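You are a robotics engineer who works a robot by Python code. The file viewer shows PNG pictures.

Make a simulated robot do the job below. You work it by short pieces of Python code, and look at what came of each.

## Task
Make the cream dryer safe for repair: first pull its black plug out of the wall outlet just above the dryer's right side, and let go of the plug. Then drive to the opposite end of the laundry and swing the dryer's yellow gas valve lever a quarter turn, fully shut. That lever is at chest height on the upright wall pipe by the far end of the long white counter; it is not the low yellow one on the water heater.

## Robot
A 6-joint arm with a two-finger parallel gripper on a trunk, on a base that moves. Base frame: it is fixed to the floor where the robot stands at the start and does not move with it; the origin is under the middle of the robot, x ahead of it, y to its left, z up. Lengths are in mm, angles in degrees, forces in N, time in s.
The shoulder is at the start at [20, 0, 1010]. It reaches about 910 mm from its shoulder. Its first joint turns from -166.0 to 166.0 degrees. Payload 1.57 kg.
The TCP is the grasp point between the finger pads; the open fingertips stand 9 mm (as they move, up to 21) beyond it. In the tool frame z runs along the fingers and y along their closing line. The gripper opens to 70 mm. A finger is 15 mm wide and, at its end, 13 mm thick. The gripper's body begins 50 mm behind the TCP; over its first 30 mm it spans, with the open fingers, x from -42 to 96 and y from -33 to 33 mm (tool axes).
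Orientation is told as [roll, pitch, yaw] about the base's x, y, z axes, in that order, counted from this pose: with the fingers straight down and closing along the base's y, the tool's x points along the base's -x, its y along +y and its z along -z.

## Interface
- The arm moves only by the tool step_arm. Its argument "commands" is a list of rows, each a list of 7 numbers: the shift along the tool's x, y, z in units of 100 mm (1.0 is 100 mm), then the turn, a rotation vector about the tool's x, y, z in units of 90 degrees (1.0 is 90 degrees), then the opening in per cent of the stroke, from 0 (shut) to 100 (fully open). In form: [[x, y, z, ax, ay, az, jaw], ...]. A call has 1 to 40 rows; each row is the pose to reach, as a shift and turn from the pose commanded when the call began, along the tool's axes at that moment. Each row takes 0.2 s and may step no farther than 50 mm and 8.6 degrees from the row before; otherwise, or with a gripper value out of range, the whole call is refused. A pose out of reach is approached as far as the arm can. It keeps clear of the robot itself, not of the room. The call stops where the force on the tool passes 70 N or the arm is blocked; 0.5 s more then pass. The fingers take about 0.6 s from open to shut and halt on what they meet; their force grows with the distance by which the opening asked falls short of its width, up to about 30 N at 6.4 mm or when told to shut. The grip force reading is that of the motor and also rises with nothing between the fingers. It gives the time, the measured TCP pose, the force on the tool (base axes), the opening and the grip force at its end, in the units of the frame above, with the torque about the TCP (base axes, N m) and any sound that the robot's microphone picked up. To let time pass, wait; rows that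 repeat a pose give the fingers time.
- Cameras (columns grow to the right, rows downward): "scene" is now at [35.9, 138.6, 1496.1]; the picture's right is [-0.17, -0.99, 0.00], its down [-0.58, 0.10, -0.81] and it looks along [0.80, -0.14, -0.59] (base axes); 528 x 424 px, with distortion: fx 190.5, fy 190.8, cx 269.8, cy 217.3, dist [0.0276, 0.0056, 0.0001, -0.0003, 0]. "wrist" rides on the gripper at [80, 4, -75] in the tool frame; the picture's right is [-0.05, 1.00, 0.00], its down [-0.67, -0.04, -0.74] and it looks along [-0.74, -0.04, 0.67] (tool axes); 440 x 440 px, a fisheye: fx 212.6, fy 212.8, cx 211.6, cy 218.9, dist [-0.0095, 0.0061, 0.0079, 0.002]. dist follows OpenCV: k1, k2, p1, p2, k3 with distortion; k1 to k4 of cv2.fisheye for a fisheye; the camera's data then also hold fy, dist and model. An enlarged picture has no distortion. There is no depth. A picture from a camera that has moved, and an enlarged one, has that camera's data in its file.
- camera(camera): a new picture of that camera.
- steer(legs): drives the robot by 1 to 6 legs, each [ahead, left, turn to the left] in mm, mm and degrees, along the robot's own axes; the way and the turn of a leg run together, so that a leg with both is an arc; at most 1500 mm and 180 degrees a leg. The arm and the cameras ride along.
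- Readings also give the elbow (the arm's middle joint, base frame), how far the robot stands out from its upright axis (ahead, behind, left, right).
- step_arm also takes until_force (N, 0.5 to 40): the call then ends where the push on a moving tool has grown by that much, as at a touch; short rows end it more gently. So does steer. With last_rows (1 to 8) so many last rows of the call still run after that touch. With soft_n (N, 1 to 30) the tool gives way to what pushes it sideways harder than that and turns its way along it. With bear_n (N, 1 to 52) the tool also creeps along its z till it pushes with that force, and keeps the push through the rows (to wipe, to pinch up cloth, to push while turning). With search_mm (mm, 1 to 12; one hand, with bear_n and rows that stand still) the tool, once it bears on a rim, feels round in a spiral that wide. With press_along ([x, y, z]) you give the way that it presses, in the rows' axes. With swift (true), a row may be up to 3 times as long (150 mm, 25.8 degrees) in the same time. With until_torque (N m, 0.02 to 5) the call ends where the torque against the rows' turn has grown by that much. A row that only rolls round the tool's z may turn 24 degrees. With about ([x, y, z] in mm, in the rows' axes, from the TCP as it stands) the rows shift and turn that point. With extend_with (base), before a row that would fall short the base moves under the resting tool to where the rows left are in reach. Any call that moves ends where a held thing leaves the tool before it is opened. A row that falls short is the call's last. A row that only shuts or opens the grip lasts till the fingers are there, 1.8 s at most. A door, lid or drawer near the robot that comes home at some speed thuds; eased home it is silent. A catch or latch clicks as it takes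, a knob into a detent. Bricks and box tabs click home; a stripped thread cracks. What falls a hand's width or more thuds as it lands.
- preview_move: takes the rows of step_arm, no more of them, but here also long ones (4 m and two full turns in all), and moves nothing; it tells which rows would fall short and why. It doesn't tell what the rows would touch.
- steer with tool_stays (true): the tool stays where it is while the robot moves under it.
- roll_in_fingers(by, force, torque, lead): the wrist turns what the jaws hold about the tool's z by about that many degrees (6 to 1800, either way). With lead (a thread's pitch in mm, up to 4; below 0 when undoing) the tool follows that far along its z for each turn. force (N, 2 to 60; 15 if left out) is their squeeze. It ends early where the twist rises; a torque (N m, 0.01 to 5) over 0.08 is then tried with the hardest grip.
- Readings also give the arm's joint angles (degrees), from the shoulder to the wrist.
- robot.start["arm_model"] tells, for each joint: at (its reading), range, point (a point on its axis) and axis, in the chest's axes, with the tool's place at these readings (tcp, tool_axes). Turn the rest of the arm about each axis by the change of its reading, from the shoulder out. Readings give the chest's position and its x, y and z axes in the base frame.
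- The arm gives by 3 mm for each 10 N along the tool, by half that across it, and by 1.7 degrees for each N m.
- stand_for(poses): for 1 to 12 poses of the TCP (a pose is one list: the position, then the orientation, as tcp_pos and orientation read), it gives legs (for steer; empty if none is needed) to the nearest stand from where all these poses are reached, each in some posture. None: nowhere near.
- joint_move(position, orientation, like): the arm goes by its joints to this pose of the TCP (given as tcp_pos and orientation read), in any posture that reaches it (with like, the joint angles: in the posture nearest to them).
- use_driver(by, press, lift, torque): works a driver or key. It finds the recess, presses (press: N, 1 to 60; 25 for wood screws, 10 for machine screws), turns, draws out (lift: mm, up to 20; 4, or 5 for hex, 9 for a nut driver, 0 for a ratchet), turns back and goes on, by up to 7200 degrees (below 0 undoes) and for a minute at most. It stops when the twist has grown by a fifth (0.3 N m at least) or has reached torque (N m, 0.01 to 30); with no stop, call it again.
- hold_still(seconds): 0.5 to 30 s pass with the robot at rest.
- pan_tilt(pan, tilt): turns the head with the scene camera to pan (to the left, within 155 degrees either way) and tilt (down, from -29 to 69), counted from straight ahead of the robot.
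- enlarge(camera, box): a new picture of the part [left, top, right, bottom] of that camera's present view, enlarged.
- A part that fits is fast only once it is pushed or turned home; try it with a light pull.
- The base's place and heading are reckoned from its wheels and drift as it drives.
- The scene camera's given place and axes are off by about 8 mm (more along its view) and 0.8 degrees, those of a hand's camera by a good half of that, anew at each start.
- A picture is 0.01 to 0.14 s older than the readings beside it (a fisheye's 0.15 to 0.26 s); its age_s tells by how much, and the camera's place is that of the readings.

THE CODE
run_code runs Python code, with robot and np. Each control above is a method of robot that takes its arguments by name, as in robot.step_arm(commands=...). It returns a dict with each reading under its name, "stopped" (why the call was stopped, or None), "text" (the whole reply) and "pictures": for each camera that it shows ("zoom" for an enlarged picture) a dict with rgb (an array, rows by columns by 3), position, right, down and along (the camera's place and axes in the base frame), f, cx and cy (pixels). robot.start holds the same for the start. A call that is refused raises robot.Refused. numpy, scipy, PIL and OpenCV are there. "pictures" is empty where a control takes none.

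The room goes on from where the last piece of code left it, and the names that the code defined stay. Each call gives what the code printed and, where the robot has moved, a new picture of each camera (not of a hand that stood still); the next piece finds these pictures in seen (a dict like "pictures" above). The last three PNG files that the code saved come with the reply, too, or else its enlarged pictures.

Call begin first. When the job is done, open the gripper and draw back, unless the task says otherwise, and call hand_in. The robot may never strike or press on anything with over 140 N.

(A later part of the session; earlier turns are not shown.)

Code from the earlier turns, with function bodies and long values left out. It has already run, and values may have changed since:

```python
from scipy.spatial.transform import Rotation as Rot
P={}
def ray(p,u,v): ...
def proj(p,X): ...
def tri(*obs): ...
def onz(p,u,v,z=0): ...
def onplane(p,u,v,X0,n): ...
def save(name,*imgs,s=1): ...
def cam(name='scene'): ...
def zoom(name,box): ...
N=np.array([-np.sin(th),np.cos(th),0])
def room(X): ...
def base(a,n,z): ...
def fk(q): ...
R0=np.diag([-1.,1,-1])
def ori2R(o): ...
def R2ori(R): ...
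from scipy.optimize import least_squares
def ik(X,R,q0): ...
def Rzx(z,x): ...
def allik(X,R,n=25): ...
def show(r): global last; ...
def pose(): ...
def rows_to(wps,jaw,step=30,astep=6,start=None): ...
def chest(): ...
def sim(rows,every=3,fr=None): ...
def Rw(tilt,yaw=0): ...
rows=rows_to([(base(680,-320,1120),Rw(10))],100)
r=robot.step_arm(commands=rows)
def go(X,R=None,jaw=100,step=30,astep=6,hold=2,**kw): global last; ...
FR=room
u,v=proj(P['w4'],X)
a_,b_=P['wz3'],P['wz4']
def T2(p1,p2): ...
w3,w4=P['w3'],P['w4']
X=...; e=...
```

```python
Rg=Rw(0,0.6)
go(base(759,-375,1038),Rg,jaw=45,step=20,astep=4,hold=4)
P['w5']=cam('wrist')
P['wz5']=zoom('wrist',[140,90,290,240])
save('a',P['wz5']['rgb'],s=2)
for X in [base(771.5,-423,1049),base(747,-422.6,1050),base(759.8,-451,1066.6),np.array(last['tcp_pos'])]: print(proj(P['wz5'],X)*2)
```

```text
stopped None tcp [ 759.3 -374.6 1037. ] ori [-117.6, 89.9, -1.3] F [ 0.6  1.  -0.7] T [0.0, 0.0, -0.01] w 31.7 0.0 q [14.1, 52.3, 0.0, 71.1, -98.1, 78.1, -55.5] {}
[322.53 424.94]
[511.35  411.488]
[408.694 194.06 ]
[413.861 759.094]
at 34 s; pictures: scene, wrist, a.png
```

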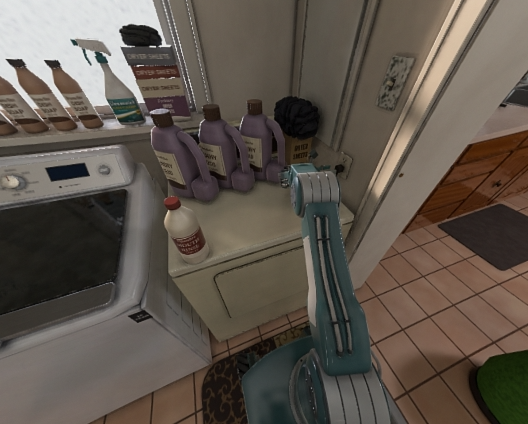

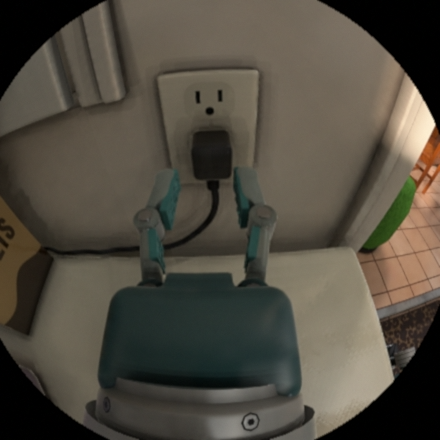

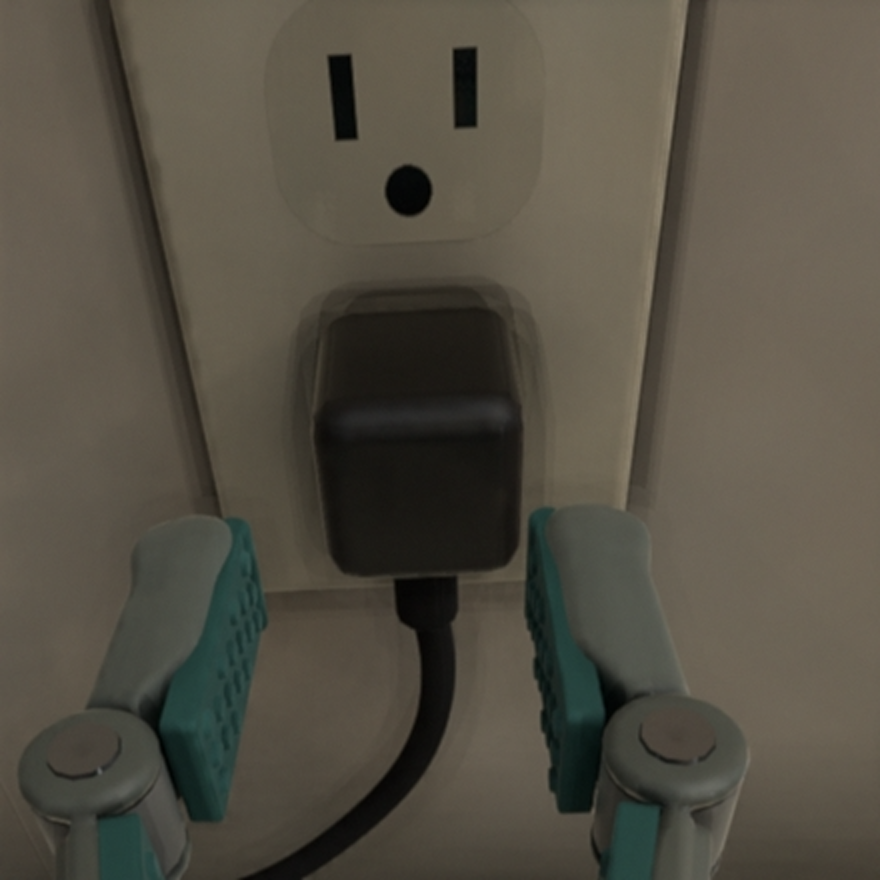

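```python
p=P['wz5'];p0,Ra=pose()
for uv in [(245,521),(530,512),(193,732),(567,715)]:
    X=onplane(p,uv[0]/2,uv[1]/2,p0+7.5*Ra[:,0],Ra[:,0]);print(Ra.T@(X-p0))
for uv in [(316,420),(522,410)]:
    X=onplane(p,uv[0]/2,uv[1]/2,base(0,-423,0),N);print('plug',Ra.T@(X-p0))
print(room(tri((p,408/2,190/2),(a_,475/2,424/2),(b_,(1421-880)/2,357/2))[0]))
```

```text
[  7.5   -20.725  34.306]
[ 7.5   14.629 33.434]
[  7.5   -21.95   -2.039]
[ 7.5   15.762 -1.646]
plug [ 12.662 -12.109  48.59 ]
plug [12.886 14.531 48.125]
[ 759.792 -450.673 1066.96 ]
at 34 s; pictures: none, as the robot has not moved
```

```python
G=base(759.8,-451,1066.8)
CAL=[]
def calshot():
    robot.hold_still(seconds=0.5)
    w_=cam('wrist');u,v=proj(w_,G)
    z_=zoom('wrist',[u-40,v-40,u+40,v+40]);CAL.append((pose(),z_));return z_['rgb']
ims=[calshot()]
def roll(R,d): return R@Rot.from_rotvec([0,0,np.radians(d)]).as_matrix()
for X,R in [(base(759,-370,1050),roll(Rg,70)),(base(740,-360,1060),roll(Rg,-35)),(base(740,-370,1080),Rw(30,10))]:
    print('camera at',room(X+R@[80,4,-75]))
    go(X,R,jaw=45,step=20,astep=8)
    ims.append(calshot())
save('a',*ims)
```

```text
camera at [ 681.675 -295.806 1073.603]
stopped None tcp [ 759.3 -371.3 1051. ] ori [-90.2, 20.1, 25.6] F [ 0.2 -0.5  0. ] T [0.01, -0.02, 0.02] w 31.7 0.0 q [13.7, 51.6, 0.0, 70.4, -97.4, 78.9, 12.8] {}
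camera at [ 781.822 -284.558 1127.826]
stopped None tcp [ 739.3 -360.3 1059.9] ori [89.9, 55.1, -153.8] F [-0.9 -0.5  1. ] T [-0.02, -0.03, 0.02] w 31.7 0.0 q [13.1, 47.0, 0.0, 77.3, -97.5, 79.1, -89.8] {}
camera at [ 731.728 -346.122 1186.782]
stopped None tcp [ 740.7 -370.1 1081. ] ori [-0.3, 60.0, 124.7] F [ 0.6 -0.2  0.3] T [-0.02, 0.02, 0.02] w 31.7 0.1 q [17.1, 37.1, 0.0, 75.4, -68.0, 57.0, -80.8] {}
at 43 s; pictures: scene, wrist, a.png
```

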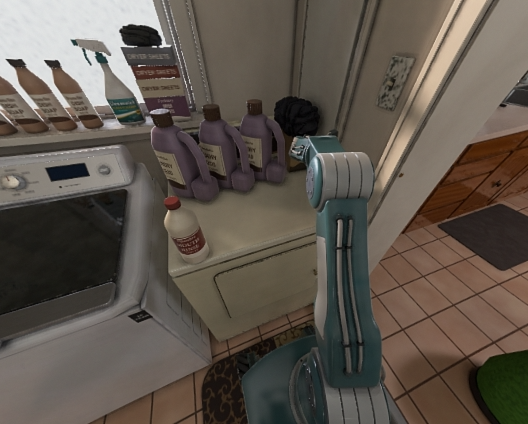

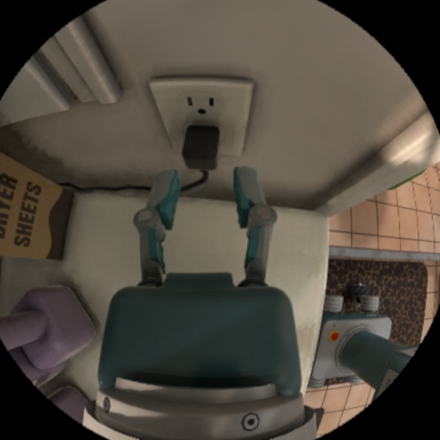

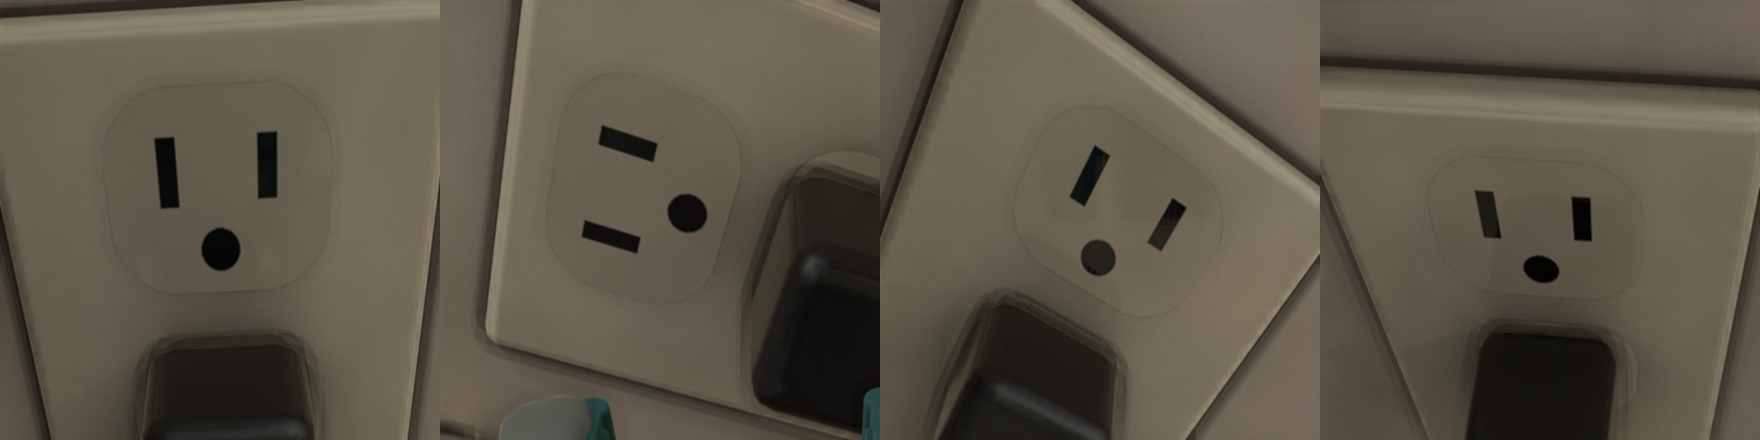

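```python
obs=[(CAL[0][1],[(221,249),(167,173),(267,165)]),(CAL[1][1],[(247,213),(171,237),(188,144)]),(CAL[2][1],[(218,258),(210,176),(287,225)]),(CAL[3][1],[(221.5,269),(168,214.5),(262,219)]),
 (a_,[(237.5,212),(195,179),(251,174.5)]),(b_,[(270.5,178.5),(239,132.5),(302.5,127)]),(P['wz5'],[(204,95),(171.5,48.5),(232.5,43.5)])]
w0=P['w0'];Rs=ori2R(robot.start['orientation'])
CT=Rs.T@np.c_[w0['right'],w0['down'],w0['along']]  # camera axes in the tool frame
def fix(p,x):
    Cm=np.c_[p['right'],p['down'],p['along']];Rt=Cm@CT.T
    C2=Rt@Rot.from_rotvec(np.radians(x[3:6])).as_matrix()@CT
    q=dict(p);q['position']=p['position']+Rt@x[:3];q['right'],q['down'],q['along']=C2.T
    return q
def res(x):
    o=[]
    for p,uvs in obs:
        q=fix(p,x)
        for j,uv in enumerate(uvs):
            c,d=ray(q,*uv);o+=list(np.cross(x[6+3*j:9+3*j]-c,d)/0.4)
    return np.r_[o,x[:3]/5,x[3:6]/0.5]
x0=np.r_[np.zeros(6),G,base(767.5,-451,1078),base(752,-451,1078)]
sol=least_squares(res,x0);x=sol.x;XC=x[:6].copy()
print(x[:6],[room(x[6+3*j:9+3*j]) for j in range(3)],np.abs(sol.fun).max())
print(np.sqrt(np.diag(np.linalg.inv(sol.jac.T@sol.jac))))
p=fix(P['wz5'],XC);p0,Ra=CAL[0][0]
for uv in [(245,521),(530,512),(193,732),(567,715)]:
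    X=onplane(p,uv[0]/2,uv[1]/2,p0+7.5*Ra[:,0],Ra[:,0]);print(Ra.T@(X-p0))
af,bf=fix(a_,XC),fix(b_,XC)
for nm,p1,p2 in [('plugFTL',(405,665),(1340,618)),('plugFTR',(570,650),(1530,603)),('plugFBR',(618,765),(1522,750)),('plugBTL',(432,525),(1335,490)),('plugBTR',(600,520),(1512,480)),('plTL',(140,240),(1115,100)),('plTR',(672,205),(1728,62))]:
    X,e=tri((af,p1[0]/2,p1[1]/2),(bf,(p2[0]-880)/2,p2[1]/2));print(nm,room(X).round(1),e.round(1))
```

```text
[-3.387  1.363 -7.165 -0.411 -0.666  0.124] [array([ 757.197, -442.453, 1062.204]), array([ 764.788, -442.368, 1073.54 ]), array([ 749.377, -442.783, 1073.631])] 1.433036295766684
[0.766 0.675 1.24  0.253 0.266 0.205 0.38  0.629 0.295 0.393 0.618 0.304
 0.366 0.623 0.307]
[  7.5   -17.216  19.837]
[ 7.5   15.958 18.688]
[  7.5   -18.746 -13.886]
[  7.5    16.846 -13.853]
plugFTL [ 769.1 -414.2 1044.9] [0.2 0.2]
plugFTR [ 744.9 -413.6 1046.3] [0. 0.]
plugFBR [ 744.5 -412.4 1022.9] [0.1 0.1]
plugBTL [ 769.5 -441.3 1045.8] [0.1 0.1]
plugBTR [ 744.6 -441.7 1045. ] [0.3 0.3]
plTL [ 791.3 -445.8 1090.6] [0.2 0.2]
plTR [ 722.7 -446.9 1089.8] [0. 0.]
at 43 s; pictures: none, as the robot has not moved
```

```python
go(base(756.5,-380,1033.5),Rg,jaw=62,step=20,astep=5,hold=3)
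go(base(756.5,-419,1033.5),Rg,jaw=62,step=6,hold=2,until_force=5)
P['wz6']=zoom('wrist',[140,110,290,260])
save('a',P['wz6']['rgb'],s=2)
```

```text
stopped None tcp [ 756.1 -379.5 1032.8] ori [44.3, 90.0, 160.4] F [-0.2 -0.2 -0.7] T [0.01, -0.01, -0.01] w 43.5 0.1 q [14.5, 52.5, 0.0, 71.6, -98.2, 77.9, -55.0] {}
stopped None tcp [ 756.8 -419.7 1032.2] ori [121.4, 89.6, -122.6] F [0.5 0.1 0.6] T [-0.03, 0.0, 0.02] w 43.5 0.0 q [17.9, 54.5, 0.0, 67.6, -99.8, 75.1, -56.7] {}
at 48 s; pictures: scene, wrist, a.png
```

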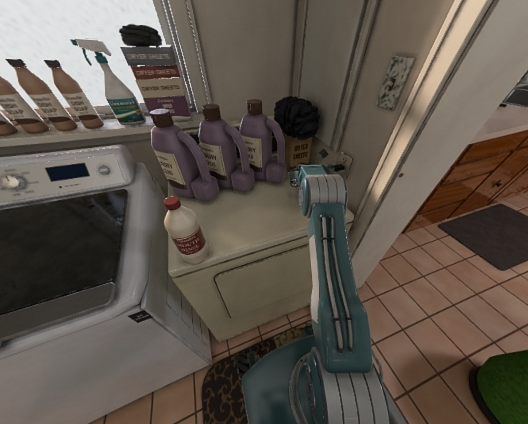

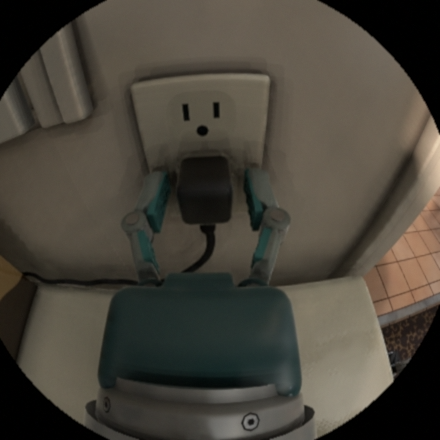

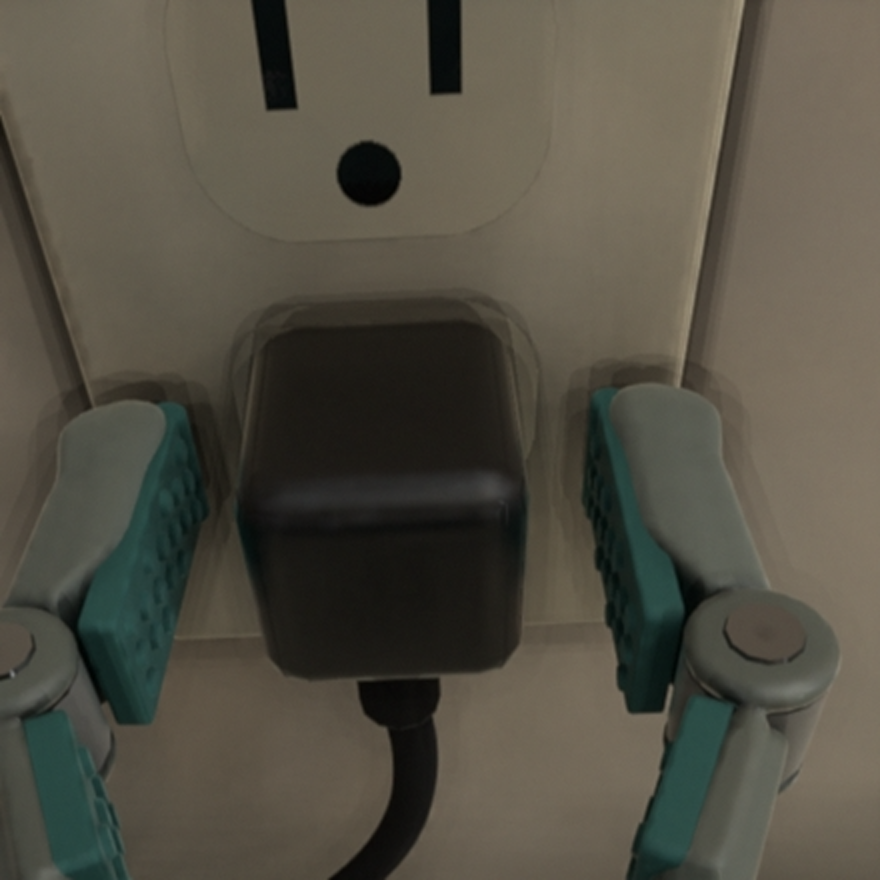

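```python
r=robot.step_arm(commands=[[0,0,0,0,0,0,50],[0,0,0,0,0,0,38],[0,0,0,0,0,0,0],[0,0,0,0,0,0,0],[0,0,0,0,0,0,0]]);show(r)
P['wz7']=zoom('wrist',[140,110,290,260])
```

```text
time: 49.3
tcp_pos: [863.2, -55.7, 1033.1]
orientation: [102.6, 89.5, -141.6]
contact_force: [-0.2, 1.5, 0.3]
mean force: [-0.41, 1.05, -0.02]
ft_torque: [0.01, -0.03, 0.0]
gripper_width: 27.9
gripper_force: 28.7
joint angles: [17.9, 54.5, 0.0, 67.6, -99.7, 75.1, -56.8]
elbow: [456.3, 69.7, 1189.2]
joints allow a turn about the tool's z of: [230.0, -110.0]
robot x, y, heading: [124.8, 13.9, 26.1]
stands out: [685.0, 367.0, 324.0, 408.0]
chest position: [126.6, 15.3, 1013.0]
chest axes: [[0.898, 0.44, -0.0021], [-0.44, 0.898, 0.0], [0.0019, 0.0009, 1.0]]
head pan, tilt: [-20.0, 45.0]
at 49 s; pictures: scene, wrist, 071_zoom.png
```

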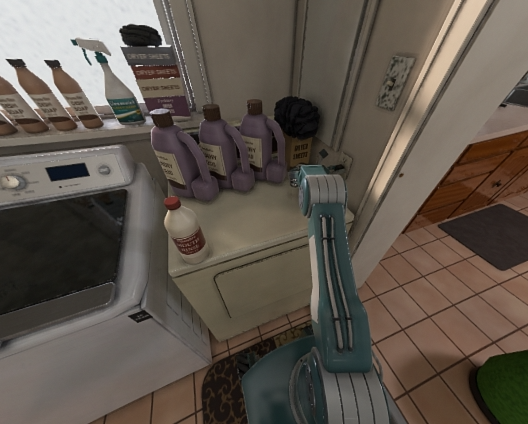

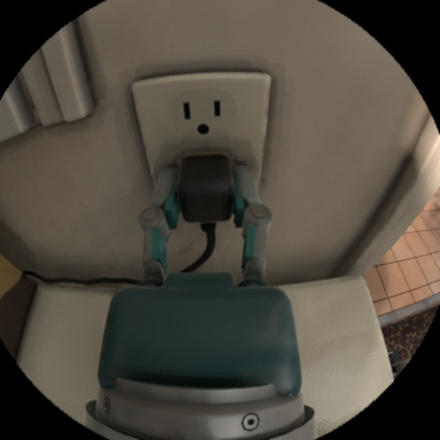

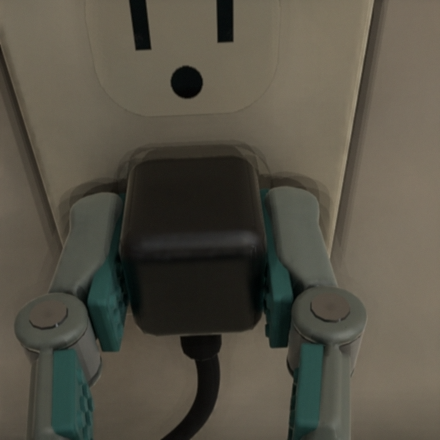

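```python
def brief(r):
    global last; last=r
    print('stopped',r['stopped'],'tcp',FR(np.array(r['tcp_pos'])).round(1),'F',FR(np.array(r['contact_force'])).round(1),'T',r['ft_torque'],'w',r['gripper_width'],r['gripper_force'],[l for l in r['text'].split('\n') if 'sound' in l or 'hear' in l or 'click' in l])
for i in range(5):
    r=robot.step_arm(commands=[[0,0,-0.02*k,0,0,0,0] for k in (1,2,3,4)]);brief(r)
    if r['stopped'] or r['gripper_width']<24 or np.linalg.norm(r['contact_force'])>40: break
P['wz8']=zoom('wrist',[140,110,290,260])
```

```text
stopped None tcp [ 756.5 -419.2 1033.1] F [  6.2 -12.8   0.4] T [-0.02, -0.01, 0.1] w 27.9 28.6 []
stopped None tcp [ 755.1 -402.5 1031.1] F [ 0.3 -0.5 -0.2] T [0.0, 0.01, 0.0] w 27.9 29.1 ['heard: pop']
stopped None tcp [ 756.2 -395.7 1032.9] F [-0.2  0.1 -0.8] T [0.03, -0.02, -0.01] w 27.9 28.9 []
stopped None tcp [ 755.2 -387.8 1031.7] F [0.2 0.4 0.3] T [0.01, 0.03, -0.01] w 27.9 28.8 []
stopped None tcp [ 757.1 -379.7 1032.7] F [ 0.5 -0.  -0.1] T [0.0, 0.0, 0.0] w 27.9 28.5 []
at 55 s; pictures: scene, wrist, 078_zoom.png
```

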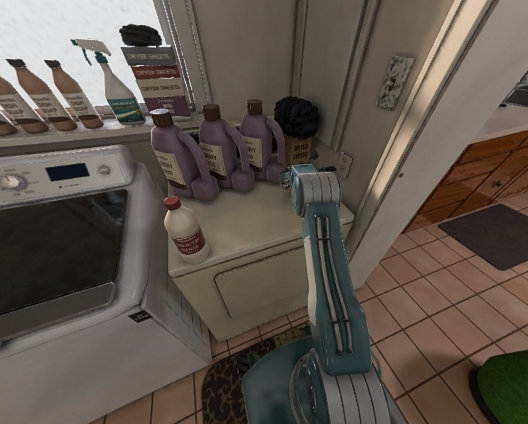

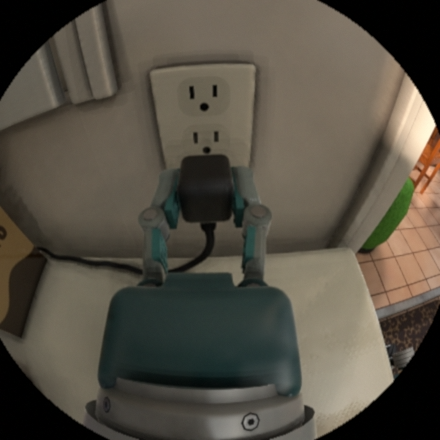

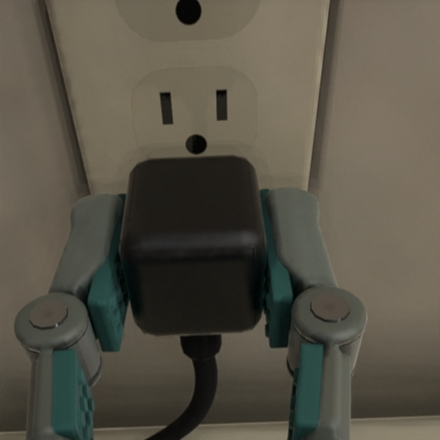

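```python
print(room(tri((fix(w3,XC),275,222),(fix(w4,XC),341,214),(fix(seen['wrist'],XC),353,248))[0]))
rows=rows_to([(base(760,-340,975),Rw(38))],0,15,5);sim(rows)
go(base(760,-340,975),Rw(38),jaw=0,step=15,astep=5)
save('a',cam('wrist')['rgb'],s=2)
```

```text
[ 579.596 -420.254  907.39 ]
0 [ 14.  52.   0.  71. -94.  76. -58.] 0.0 elb [ 443. -111. 1203.] wr [ 756. -184. 1041.] tcp [ 757. -375. 1025.]
3 [ 13.  50.   0.  70. -79.  70. -64.] 0.0 elb [ 437. -107. 1213.] wr [ 758. -179. 1066.] tcp [ 759. -360. 1004.]
6 [ 14.  49.   0.  68. -64.  65. -72.] 0.0 elb [ 433. -109. 1218.] wr [ 760. -185. 1087.] tcp [ 760. -345.  982.]
7 [ 14.  49.   0.  68. -59.  64. -76.] 0.0 elb [ 432. -111. 1219.] wr [ 760. -189. 1093.] tcp [ 760. -340.  975.]
stopped None tcp [ 758.9 -339.   974.8] ori [-0.7, 51.9, 114.7] F [-0.6 -1.4  0.6] T [0.0, -0.01, -0.02] w 27.9 28.5 q [14.4, 48.8, 0.0, 68.2, -58.6, 63.4, -74.9] {}
at 58 s; pictures: scene, wrist, a.png
```

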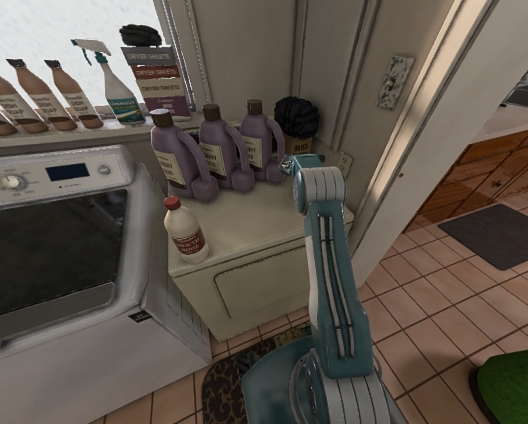

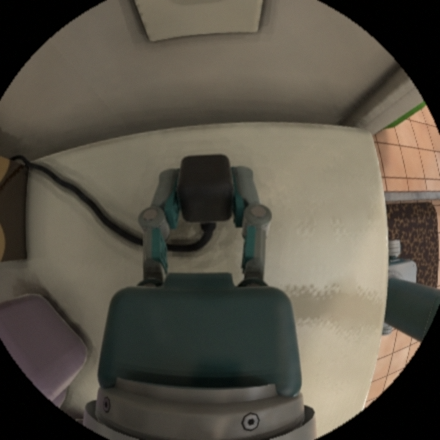

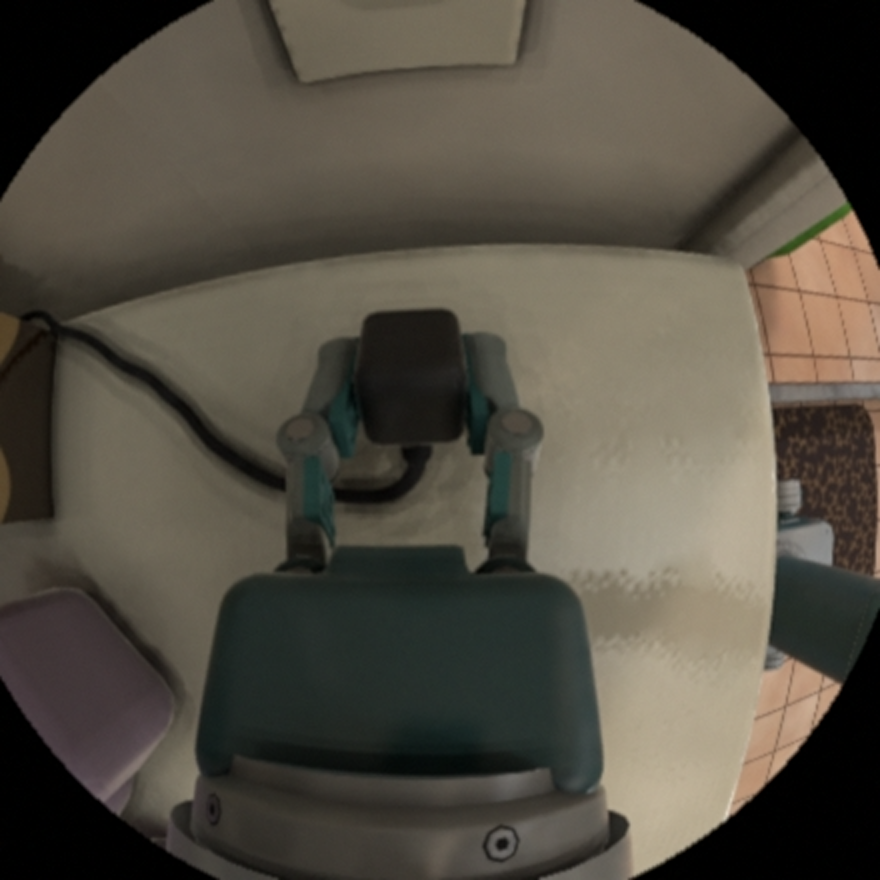

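```python
go(base(760,-340,922),Rw(38),jaw=0,step=3,until_force=3)
save('a',cam('wrist')['rgb'],s=2)
```

```text
stopped stopped in row 14: the force on the tool changed by as much as was asked; the commanded pose now lies on the row's line, as far along as the tool got tcp [ 759.6 -339.7  942.2] ori [-0.4, 52.2, 114.6] F [-0.2 -1.4  2.4] T [0.15, 0.02, -0.02] w 27.9 28.4 q [14.5, 51.5, 0.0, 68.8, -60.4, 61.8, -71.5] {}
at 61 s; pictures: scene, wrist, a.png
```

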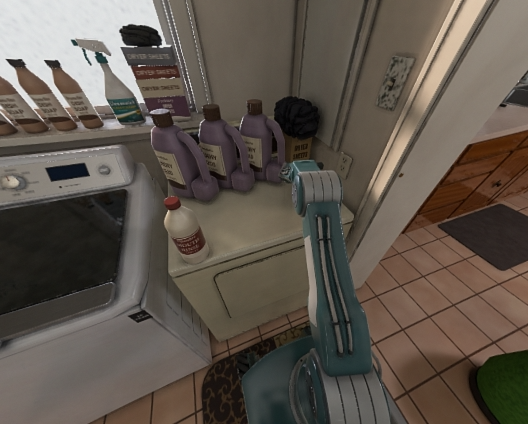

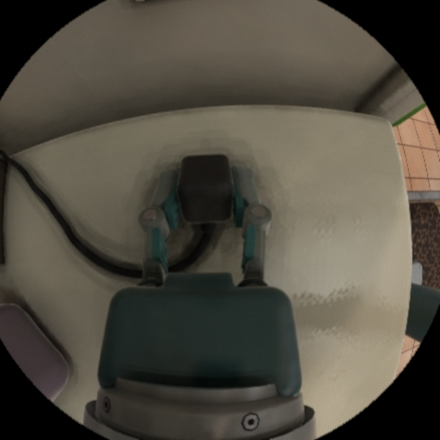

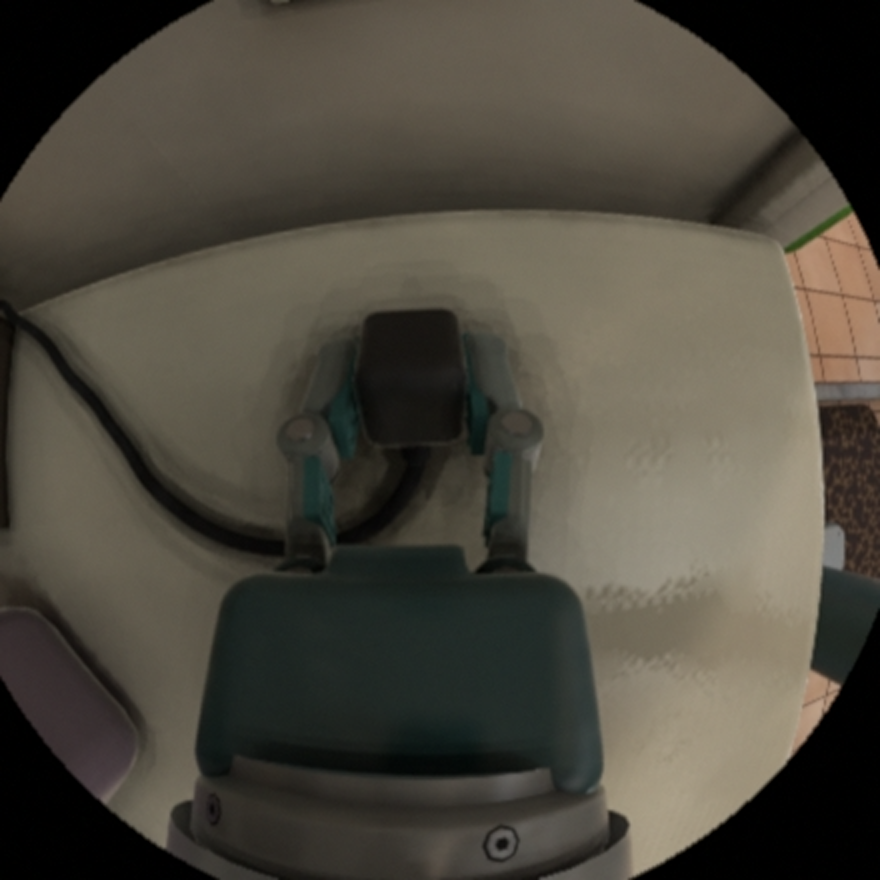

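```python
r=robot.hold_still(seconds=1.5);brief(r);print(r.get('mean force'))
go(base(760,-340,938),Rw(38),jaw=0,step=1,until_force=3,hold=3)
r=robot.hold_still(seconds=1.5);brief(r);print(r.get('mean force'))
```

```text
stopped None tcp [ 759.5 -339.7  942.2] F [-0.2 -0.9  2.6] T [0.11, 0.0, -0.05] w 27.9 28.5 []
[0.7, -1.01, 2.89]
stopped stopped in row 6: the force on the tool changed by as much as was asked; the commanded pose now lies on the row's line, as far along as the tool got tcp [ 760.2 -341.7  942. ] ori [0.3, 51.8, 115.7] F [ 0.4 -0.8  2.5] T [0.12, 0.0, -0.04] w 27.9 28.6 q [14.6, 51.5, 0.0, 68.8, -60.1, 61.6, -72.3] {}
stopped None tcp [ 760.2 -341.7  942. ] F [ 0.9 -0.7  2.9] T [0.11, 0.02, -0.05] w 27.9 28.8 []
[0.72, -1.01, 3.01]
at 65 s; pictures: scene, wrist
```

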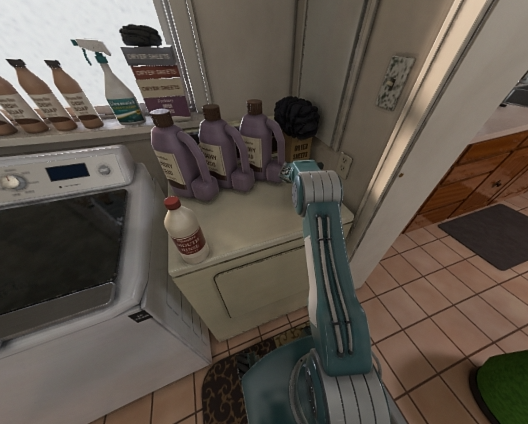

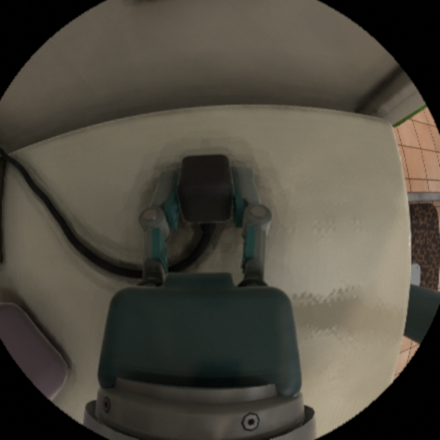

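```python
rows=rows_to([(base(760,-335,955),Rw(62))],0,15,4);sim(rows)
go(base(760,-335,955),Rw(62),jaw=0,step=5,astep=3)
r=robot.hold_still(seconds=1);brief(r);print(r.get('mean force'))
go(base(760,-335,930),Rw(62),jaw=0,step=2,until_force=3)
r=robot.hold_still(seconds=1);brief(r);print(r.get('mean force'))
```

```text
0 [ 15.  51.   0.  67. -55.  61. -77.] 0.0 elb [ 438. -117. 1209.] wr [ 760. -199. 1072.] tcp [ 760. -341.  944.]
3 [ 17.  50.   0.  64. -40.  62. -89.] 0.0 elb [ 431. -127. 1214.] wr [ 760. -225. 1105.] tcp [ 760. -337.  951.]
5 [ 19.  50.   0.  60. -30.  64. -96.] 0.0 elb [ 429. -136. 1213.] wr [ 760. -245. 1124.] tcp [ 760. -335.  955.]
stopped None tcp [ 759.8 -334.7  953. ] ori [-0.4, 28.1, 115.4] F [ 0.2 -0.5 -0.9] T [0.01, -0.03, -0.03] w 27.9 28.5 q [19.2, 49.9, 0.0, 61.2, -30.1, 62.5, -95.8] {}
stopped None tcp [ 759.7 -334.8  953. ] F [ 0.5 -0.6 -0.4] T [0.03, -0.02, -0.03] w 27.9 28.6 []
[0.39, 0.27, 0.15]
stopped stopped in row 7: the force on the tool changed by as much as was asked; the commanded pose now lies on the row's line, as far along as the tool got tcp [ 759.6 -334.7  942.2] ori [-0.4, 28.1, 115.4] F [ 0.1 -0.6 -0.3] T [0.07, -0.01, -0.06] w 27.9 28.7 q [19.2, 50.6, 0.0, 61.6, -30.4, 61.5, -95.1] {}
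stopped None tcp [ 759.6 -334.7  942.2] F [-0.8 -0.8  0.3] T [0.04, -0.01, -0.06] w 27.9 28.5 []
[0.29, -0.43, 0.36]
at 71 s; pictures: scene, wrist
```

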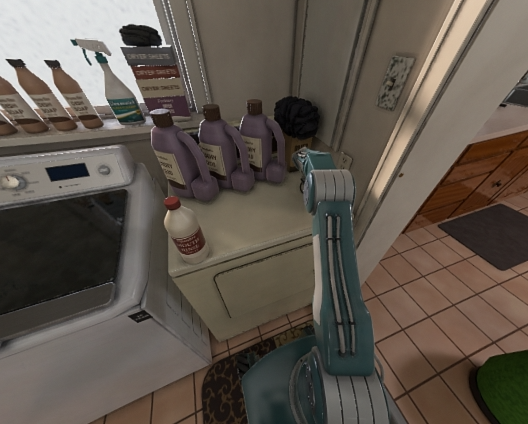

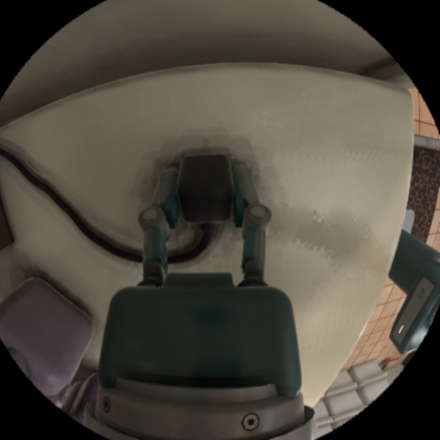

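```python
r=robot.step_arm(commands=[[0,0,0,0,0,0,j] for j in (30,36,42,48,60,75,90,90)]);brief(r)
i1=cam('wrist')['rgb']
go(base(755,-315,1010),Rw(62),jaw=90,step=10)
P['w9']=cam('wrist')
save('a',i1,P['w9']['rgb'],s=2)
```

```text
stopped None tcp [ 759.3 -334.2  941.9] F [ 0.5 -0.7 -0.4] T [0.02, 0.04, -0.02] w 63.3 0.1 []
stopped None tcp [ 755.6 -313.9 1010.8] ori [0.1, 27.9, 115.4] F [0.1 0.4 0. ] T [0.02, 0.02, 0.0] w 63.3 0.1 q [17.6, 45.6, 0.0, 59.8, -28.9, 68.6, -97.6] {}
at 76 s; pictures: scene, wrist, a.png
```

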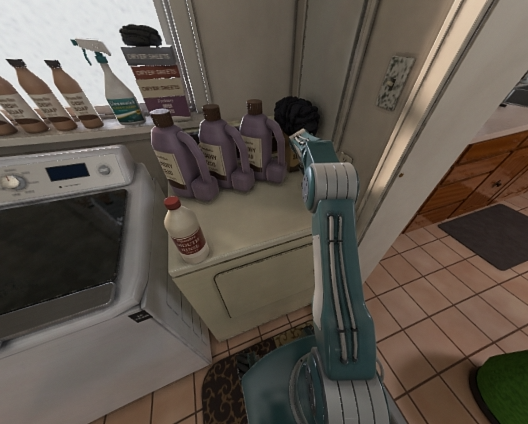

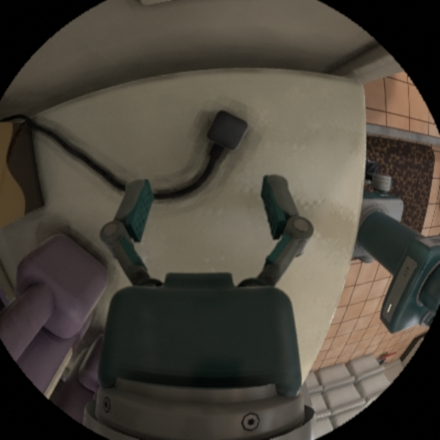

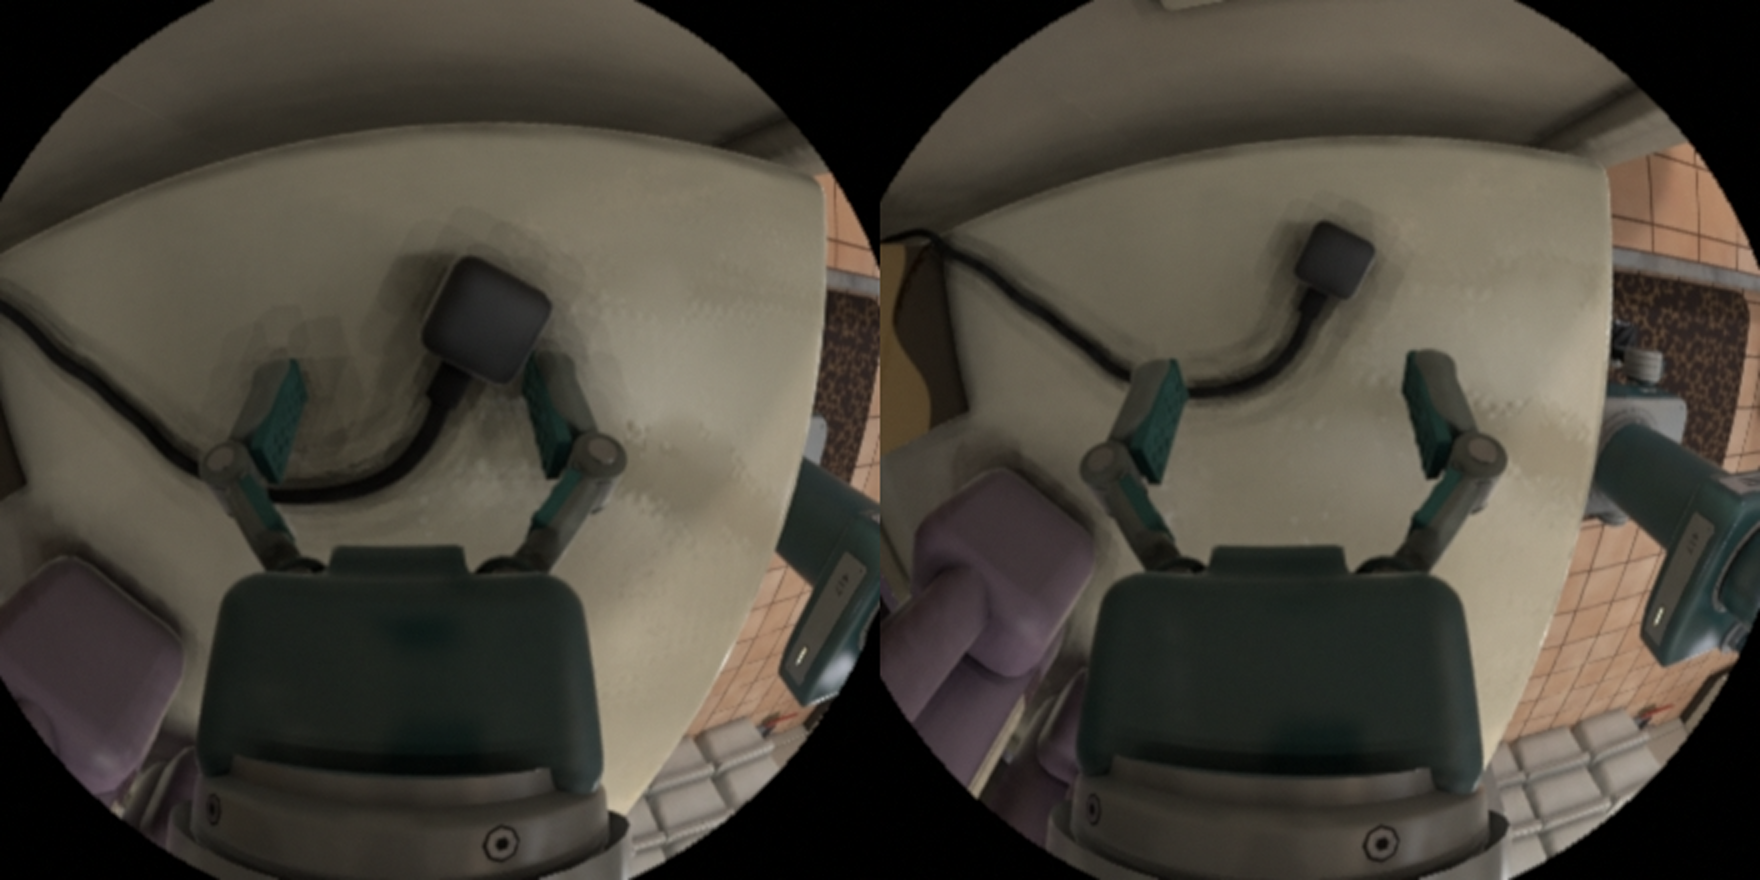

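```python
def home():
    c,C=chest();return c+C@np.array([370,-75,186]),C@R0
Xh,Rh=home()
rows=rows_to([(base(690,-270,1110),Rw(62)),(Xh,Rh)],100,30,6);sim(rows)
r=robot.step_arm(commands=rows);show(r)
```

```text
0 [ 17.  42.   0.  63. -29.  69. -97.] 0.0 elb [ 401. -116. 1255.] wr [ 743. -216. 1200.] tcp [ 742. -305. 1031.]
3 [ 16.  32.   0.  71. -28.  72. -97.] 0.0 elb [ 357.  -98. 1298.] wr [ 703. -189. 1259.] tcp [ 703. -279. 1090.]
6 [ 14.  25.   0.  75. -26.  77. -87.] 0.0 elb [ 325.  -85. 1322.] wr [ 674. -169. 1294.] tcp [ 666. -250. 1121.]
9 [ 14.  19.   0.  80. -21.  82. -71.] 0.0 elb [ 295.  -76. 1339.] wr [ 645. -156. 1317.] tcp [ 629. -220. 1138.]
12 [ 13.  13.   0.  85. -15.  85. -55.] 0.0 elb [ 260.  -67. 1354.] wr [ 611. -144. 1339.] tcp [ 592. -190. 1154.]
15 [ 13.   7.   0.  90.  -9.  86. -39.] 0.0 elb [ 220.  -58. 1365.] wr [ 572. -133. 1359.] tcp [ 555. -160. 1171.]
18 [ 12.  -1.   0.  96.  -3.  87. -23.] 0.0 elb [ 175.  -48. 1373.] wr [ 527. -120. 1378.] tcp [ 519. -130. 1187.]
20 [ 12.  -6.   0. 100.  -0.  86. -12.] 0.0 elb [ 142.  -41. 1374.] wr [ 495. -110. 1389.] tcp [ 494. -110. 1198.]
time: 80.8
tcp_pos: [493.3, 111.3, 1198.3]
orientation: [-0.1, 0.0, 25.9]
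contact_force: [0.4, -0.1, 0.3]
ft_torque: [-0.01, 0.0, -0.02]
gripper_width: 69.9
gripper_force: 0.0
joint angles: [12.2, -6.1, 0.0, 100.1, 0.1, 86.0, -12.0]
elbow: [143.4, 22.5, 1375.7]
joints allow a turn about the tool's z of: [180.0, -160.0]
robot x, y, heading: [124.7, 13.8, 26.1]
stands out: [419.0, 366.0, 324.0, 331.0]
chest position: [126.2, 15.8, 1013.6]
chest axes: [[0.898, 0.44, -0.0008], [-0.44, 0.898, -0.0006], [0.0005, 0.0009, 1.0]]
head pan, tilt: [-20.0, 45.0]
at 81 s; pictures: scene, wrist
```

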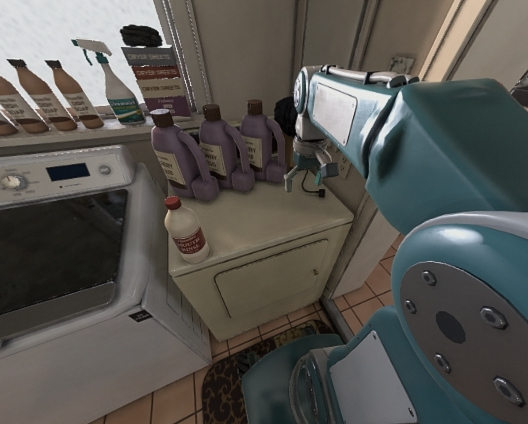

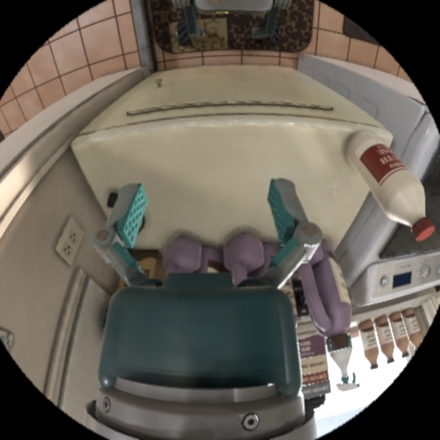

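```python
b=P['pan-155'];d=P['pan155'];e_=P['pan105']
def fl(p,u,v,off=0,z=0): return room(onz(p,(u-off)/1.5,v/1.5,z)).round(0)
print('basket',fl(b,1178,455,792),fl(b,1105,460,792),fl(b,1182,392,792,200))
print('iron foot',fl(b,1170,352,792),'board',fl(b,1167,255,792,850),fl(b,1160,290,792,850))
print('heater',fl(b,1185,290,792),'bin',fl(b,1205,287,792))
print('counter near',fl(b,1420,372,792),fl(d,367,330),'far',fl(b,1315,283,792),fl(d,255,285))
print('door',fl(b,1300,279,792),fl(d,232,290),fl(b,1200,282,792))
print('bins',fl(d,470,380),fl(d,598,437),fl(e_,990,413,792),'brush',fl(d,403,332))
print('mat',fl(d,524,502),fl(d,628,572))
robot.pan_tilt(pan=155,tilt=15);p=cam();P['s10']=p;save('a',p['rgb'],s=2.5)
```

```text
basket [-1176.    54.     0.] [-1147.  -367.     0.] [-1490.    68.   200.]
iron foot [-2224.   -79.     0.] board [-2365.   -75.   850.] [-1647.   -51.   850.]
heater [-3667.     6.     0.] bin [-3773.   278.     0.]
counter near [-1951.  1980.     0.] [-1958.  1947.     0.] far [-3915.  1839.     0.] [-4041.  1817.     0.]
door [-4074.  1678.     0.] [-4097.  1539.     0.] [-3961.   211.     0.]
bins [-766. 1925.    0.] [ 101. 1954.    0.] [-1102.  1917.     0.] brush [-1646.  2152.     0.]
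mat [-111. 1266.    0.] [ 309. 1267.    0.]
at 84 s; pictures: scene, wrist, a.png
```

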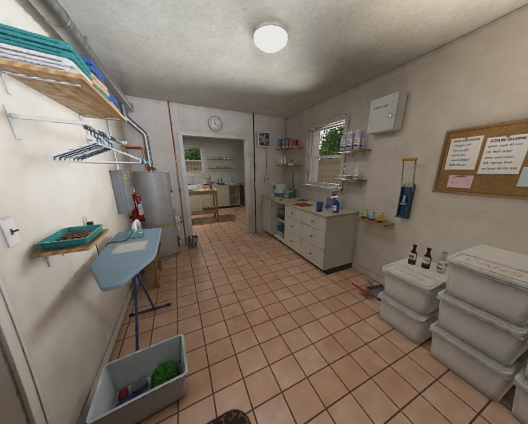

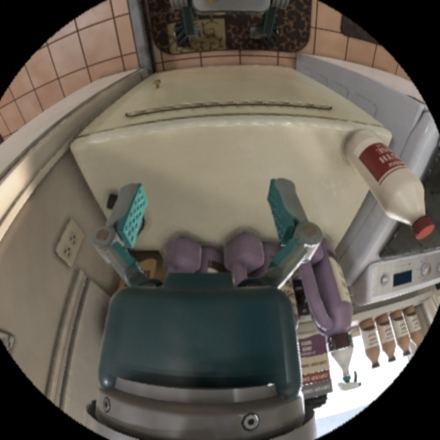

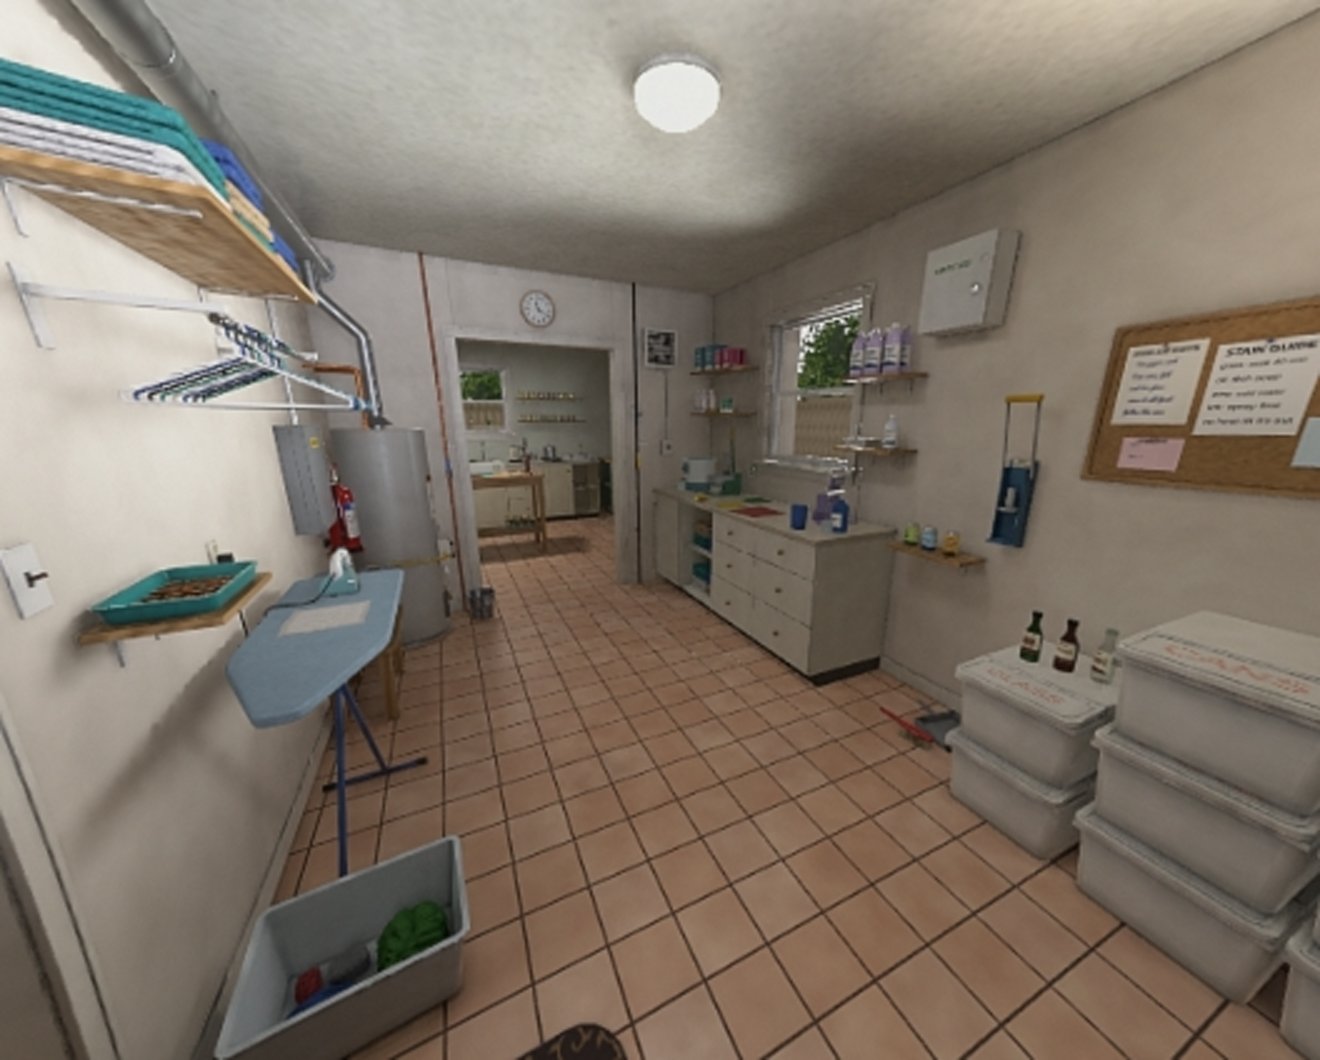

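```python
robot.pan_tilt(pan=0,tilt=35)
r=robot.steer(legs=[[-400,60,0],[-220,250,0]]);brief(r);print(r['robot x, y, heading'],room(np.r_[r['robot x, y, heading'][:2],0]))
P['s11']=cam();P['z11']=zoom('scene',[250,100,400,200])
if not r['stopped']:
    r=robot.steer(legs=[[-250,650,0],[0,0,179]]);brief(r);print(r['robot x, y, heading'],room(np.r_[r['robot x, y, heading'][:2],0]))
robot.pan_tilt(pan=0,tilt=20)
save('a',P['s11']['rgb'],P['z11']['rgb'],s=1.5)
```

```text
stopped None tcp [-135.9  192.7 1197.1] F [ 0.4 -0.4 -0.6] T [0.03, 0.02, 0.0] w 69.9 0.1 []
[-575.0, 17.3, 25.9] [-512.454  261.371    0.   ]
stopped None tcp [-1145.6   974.   1195.2] F [-0.3  0.1  1.1] T [-0.01, -0.02, 0.0] w 69.9 0.0 []
[-1082.4, 492.3, -152.7] [-768.191  907.652    0.   ]
at 104 s; pictures: scene, wrist, a.png
```

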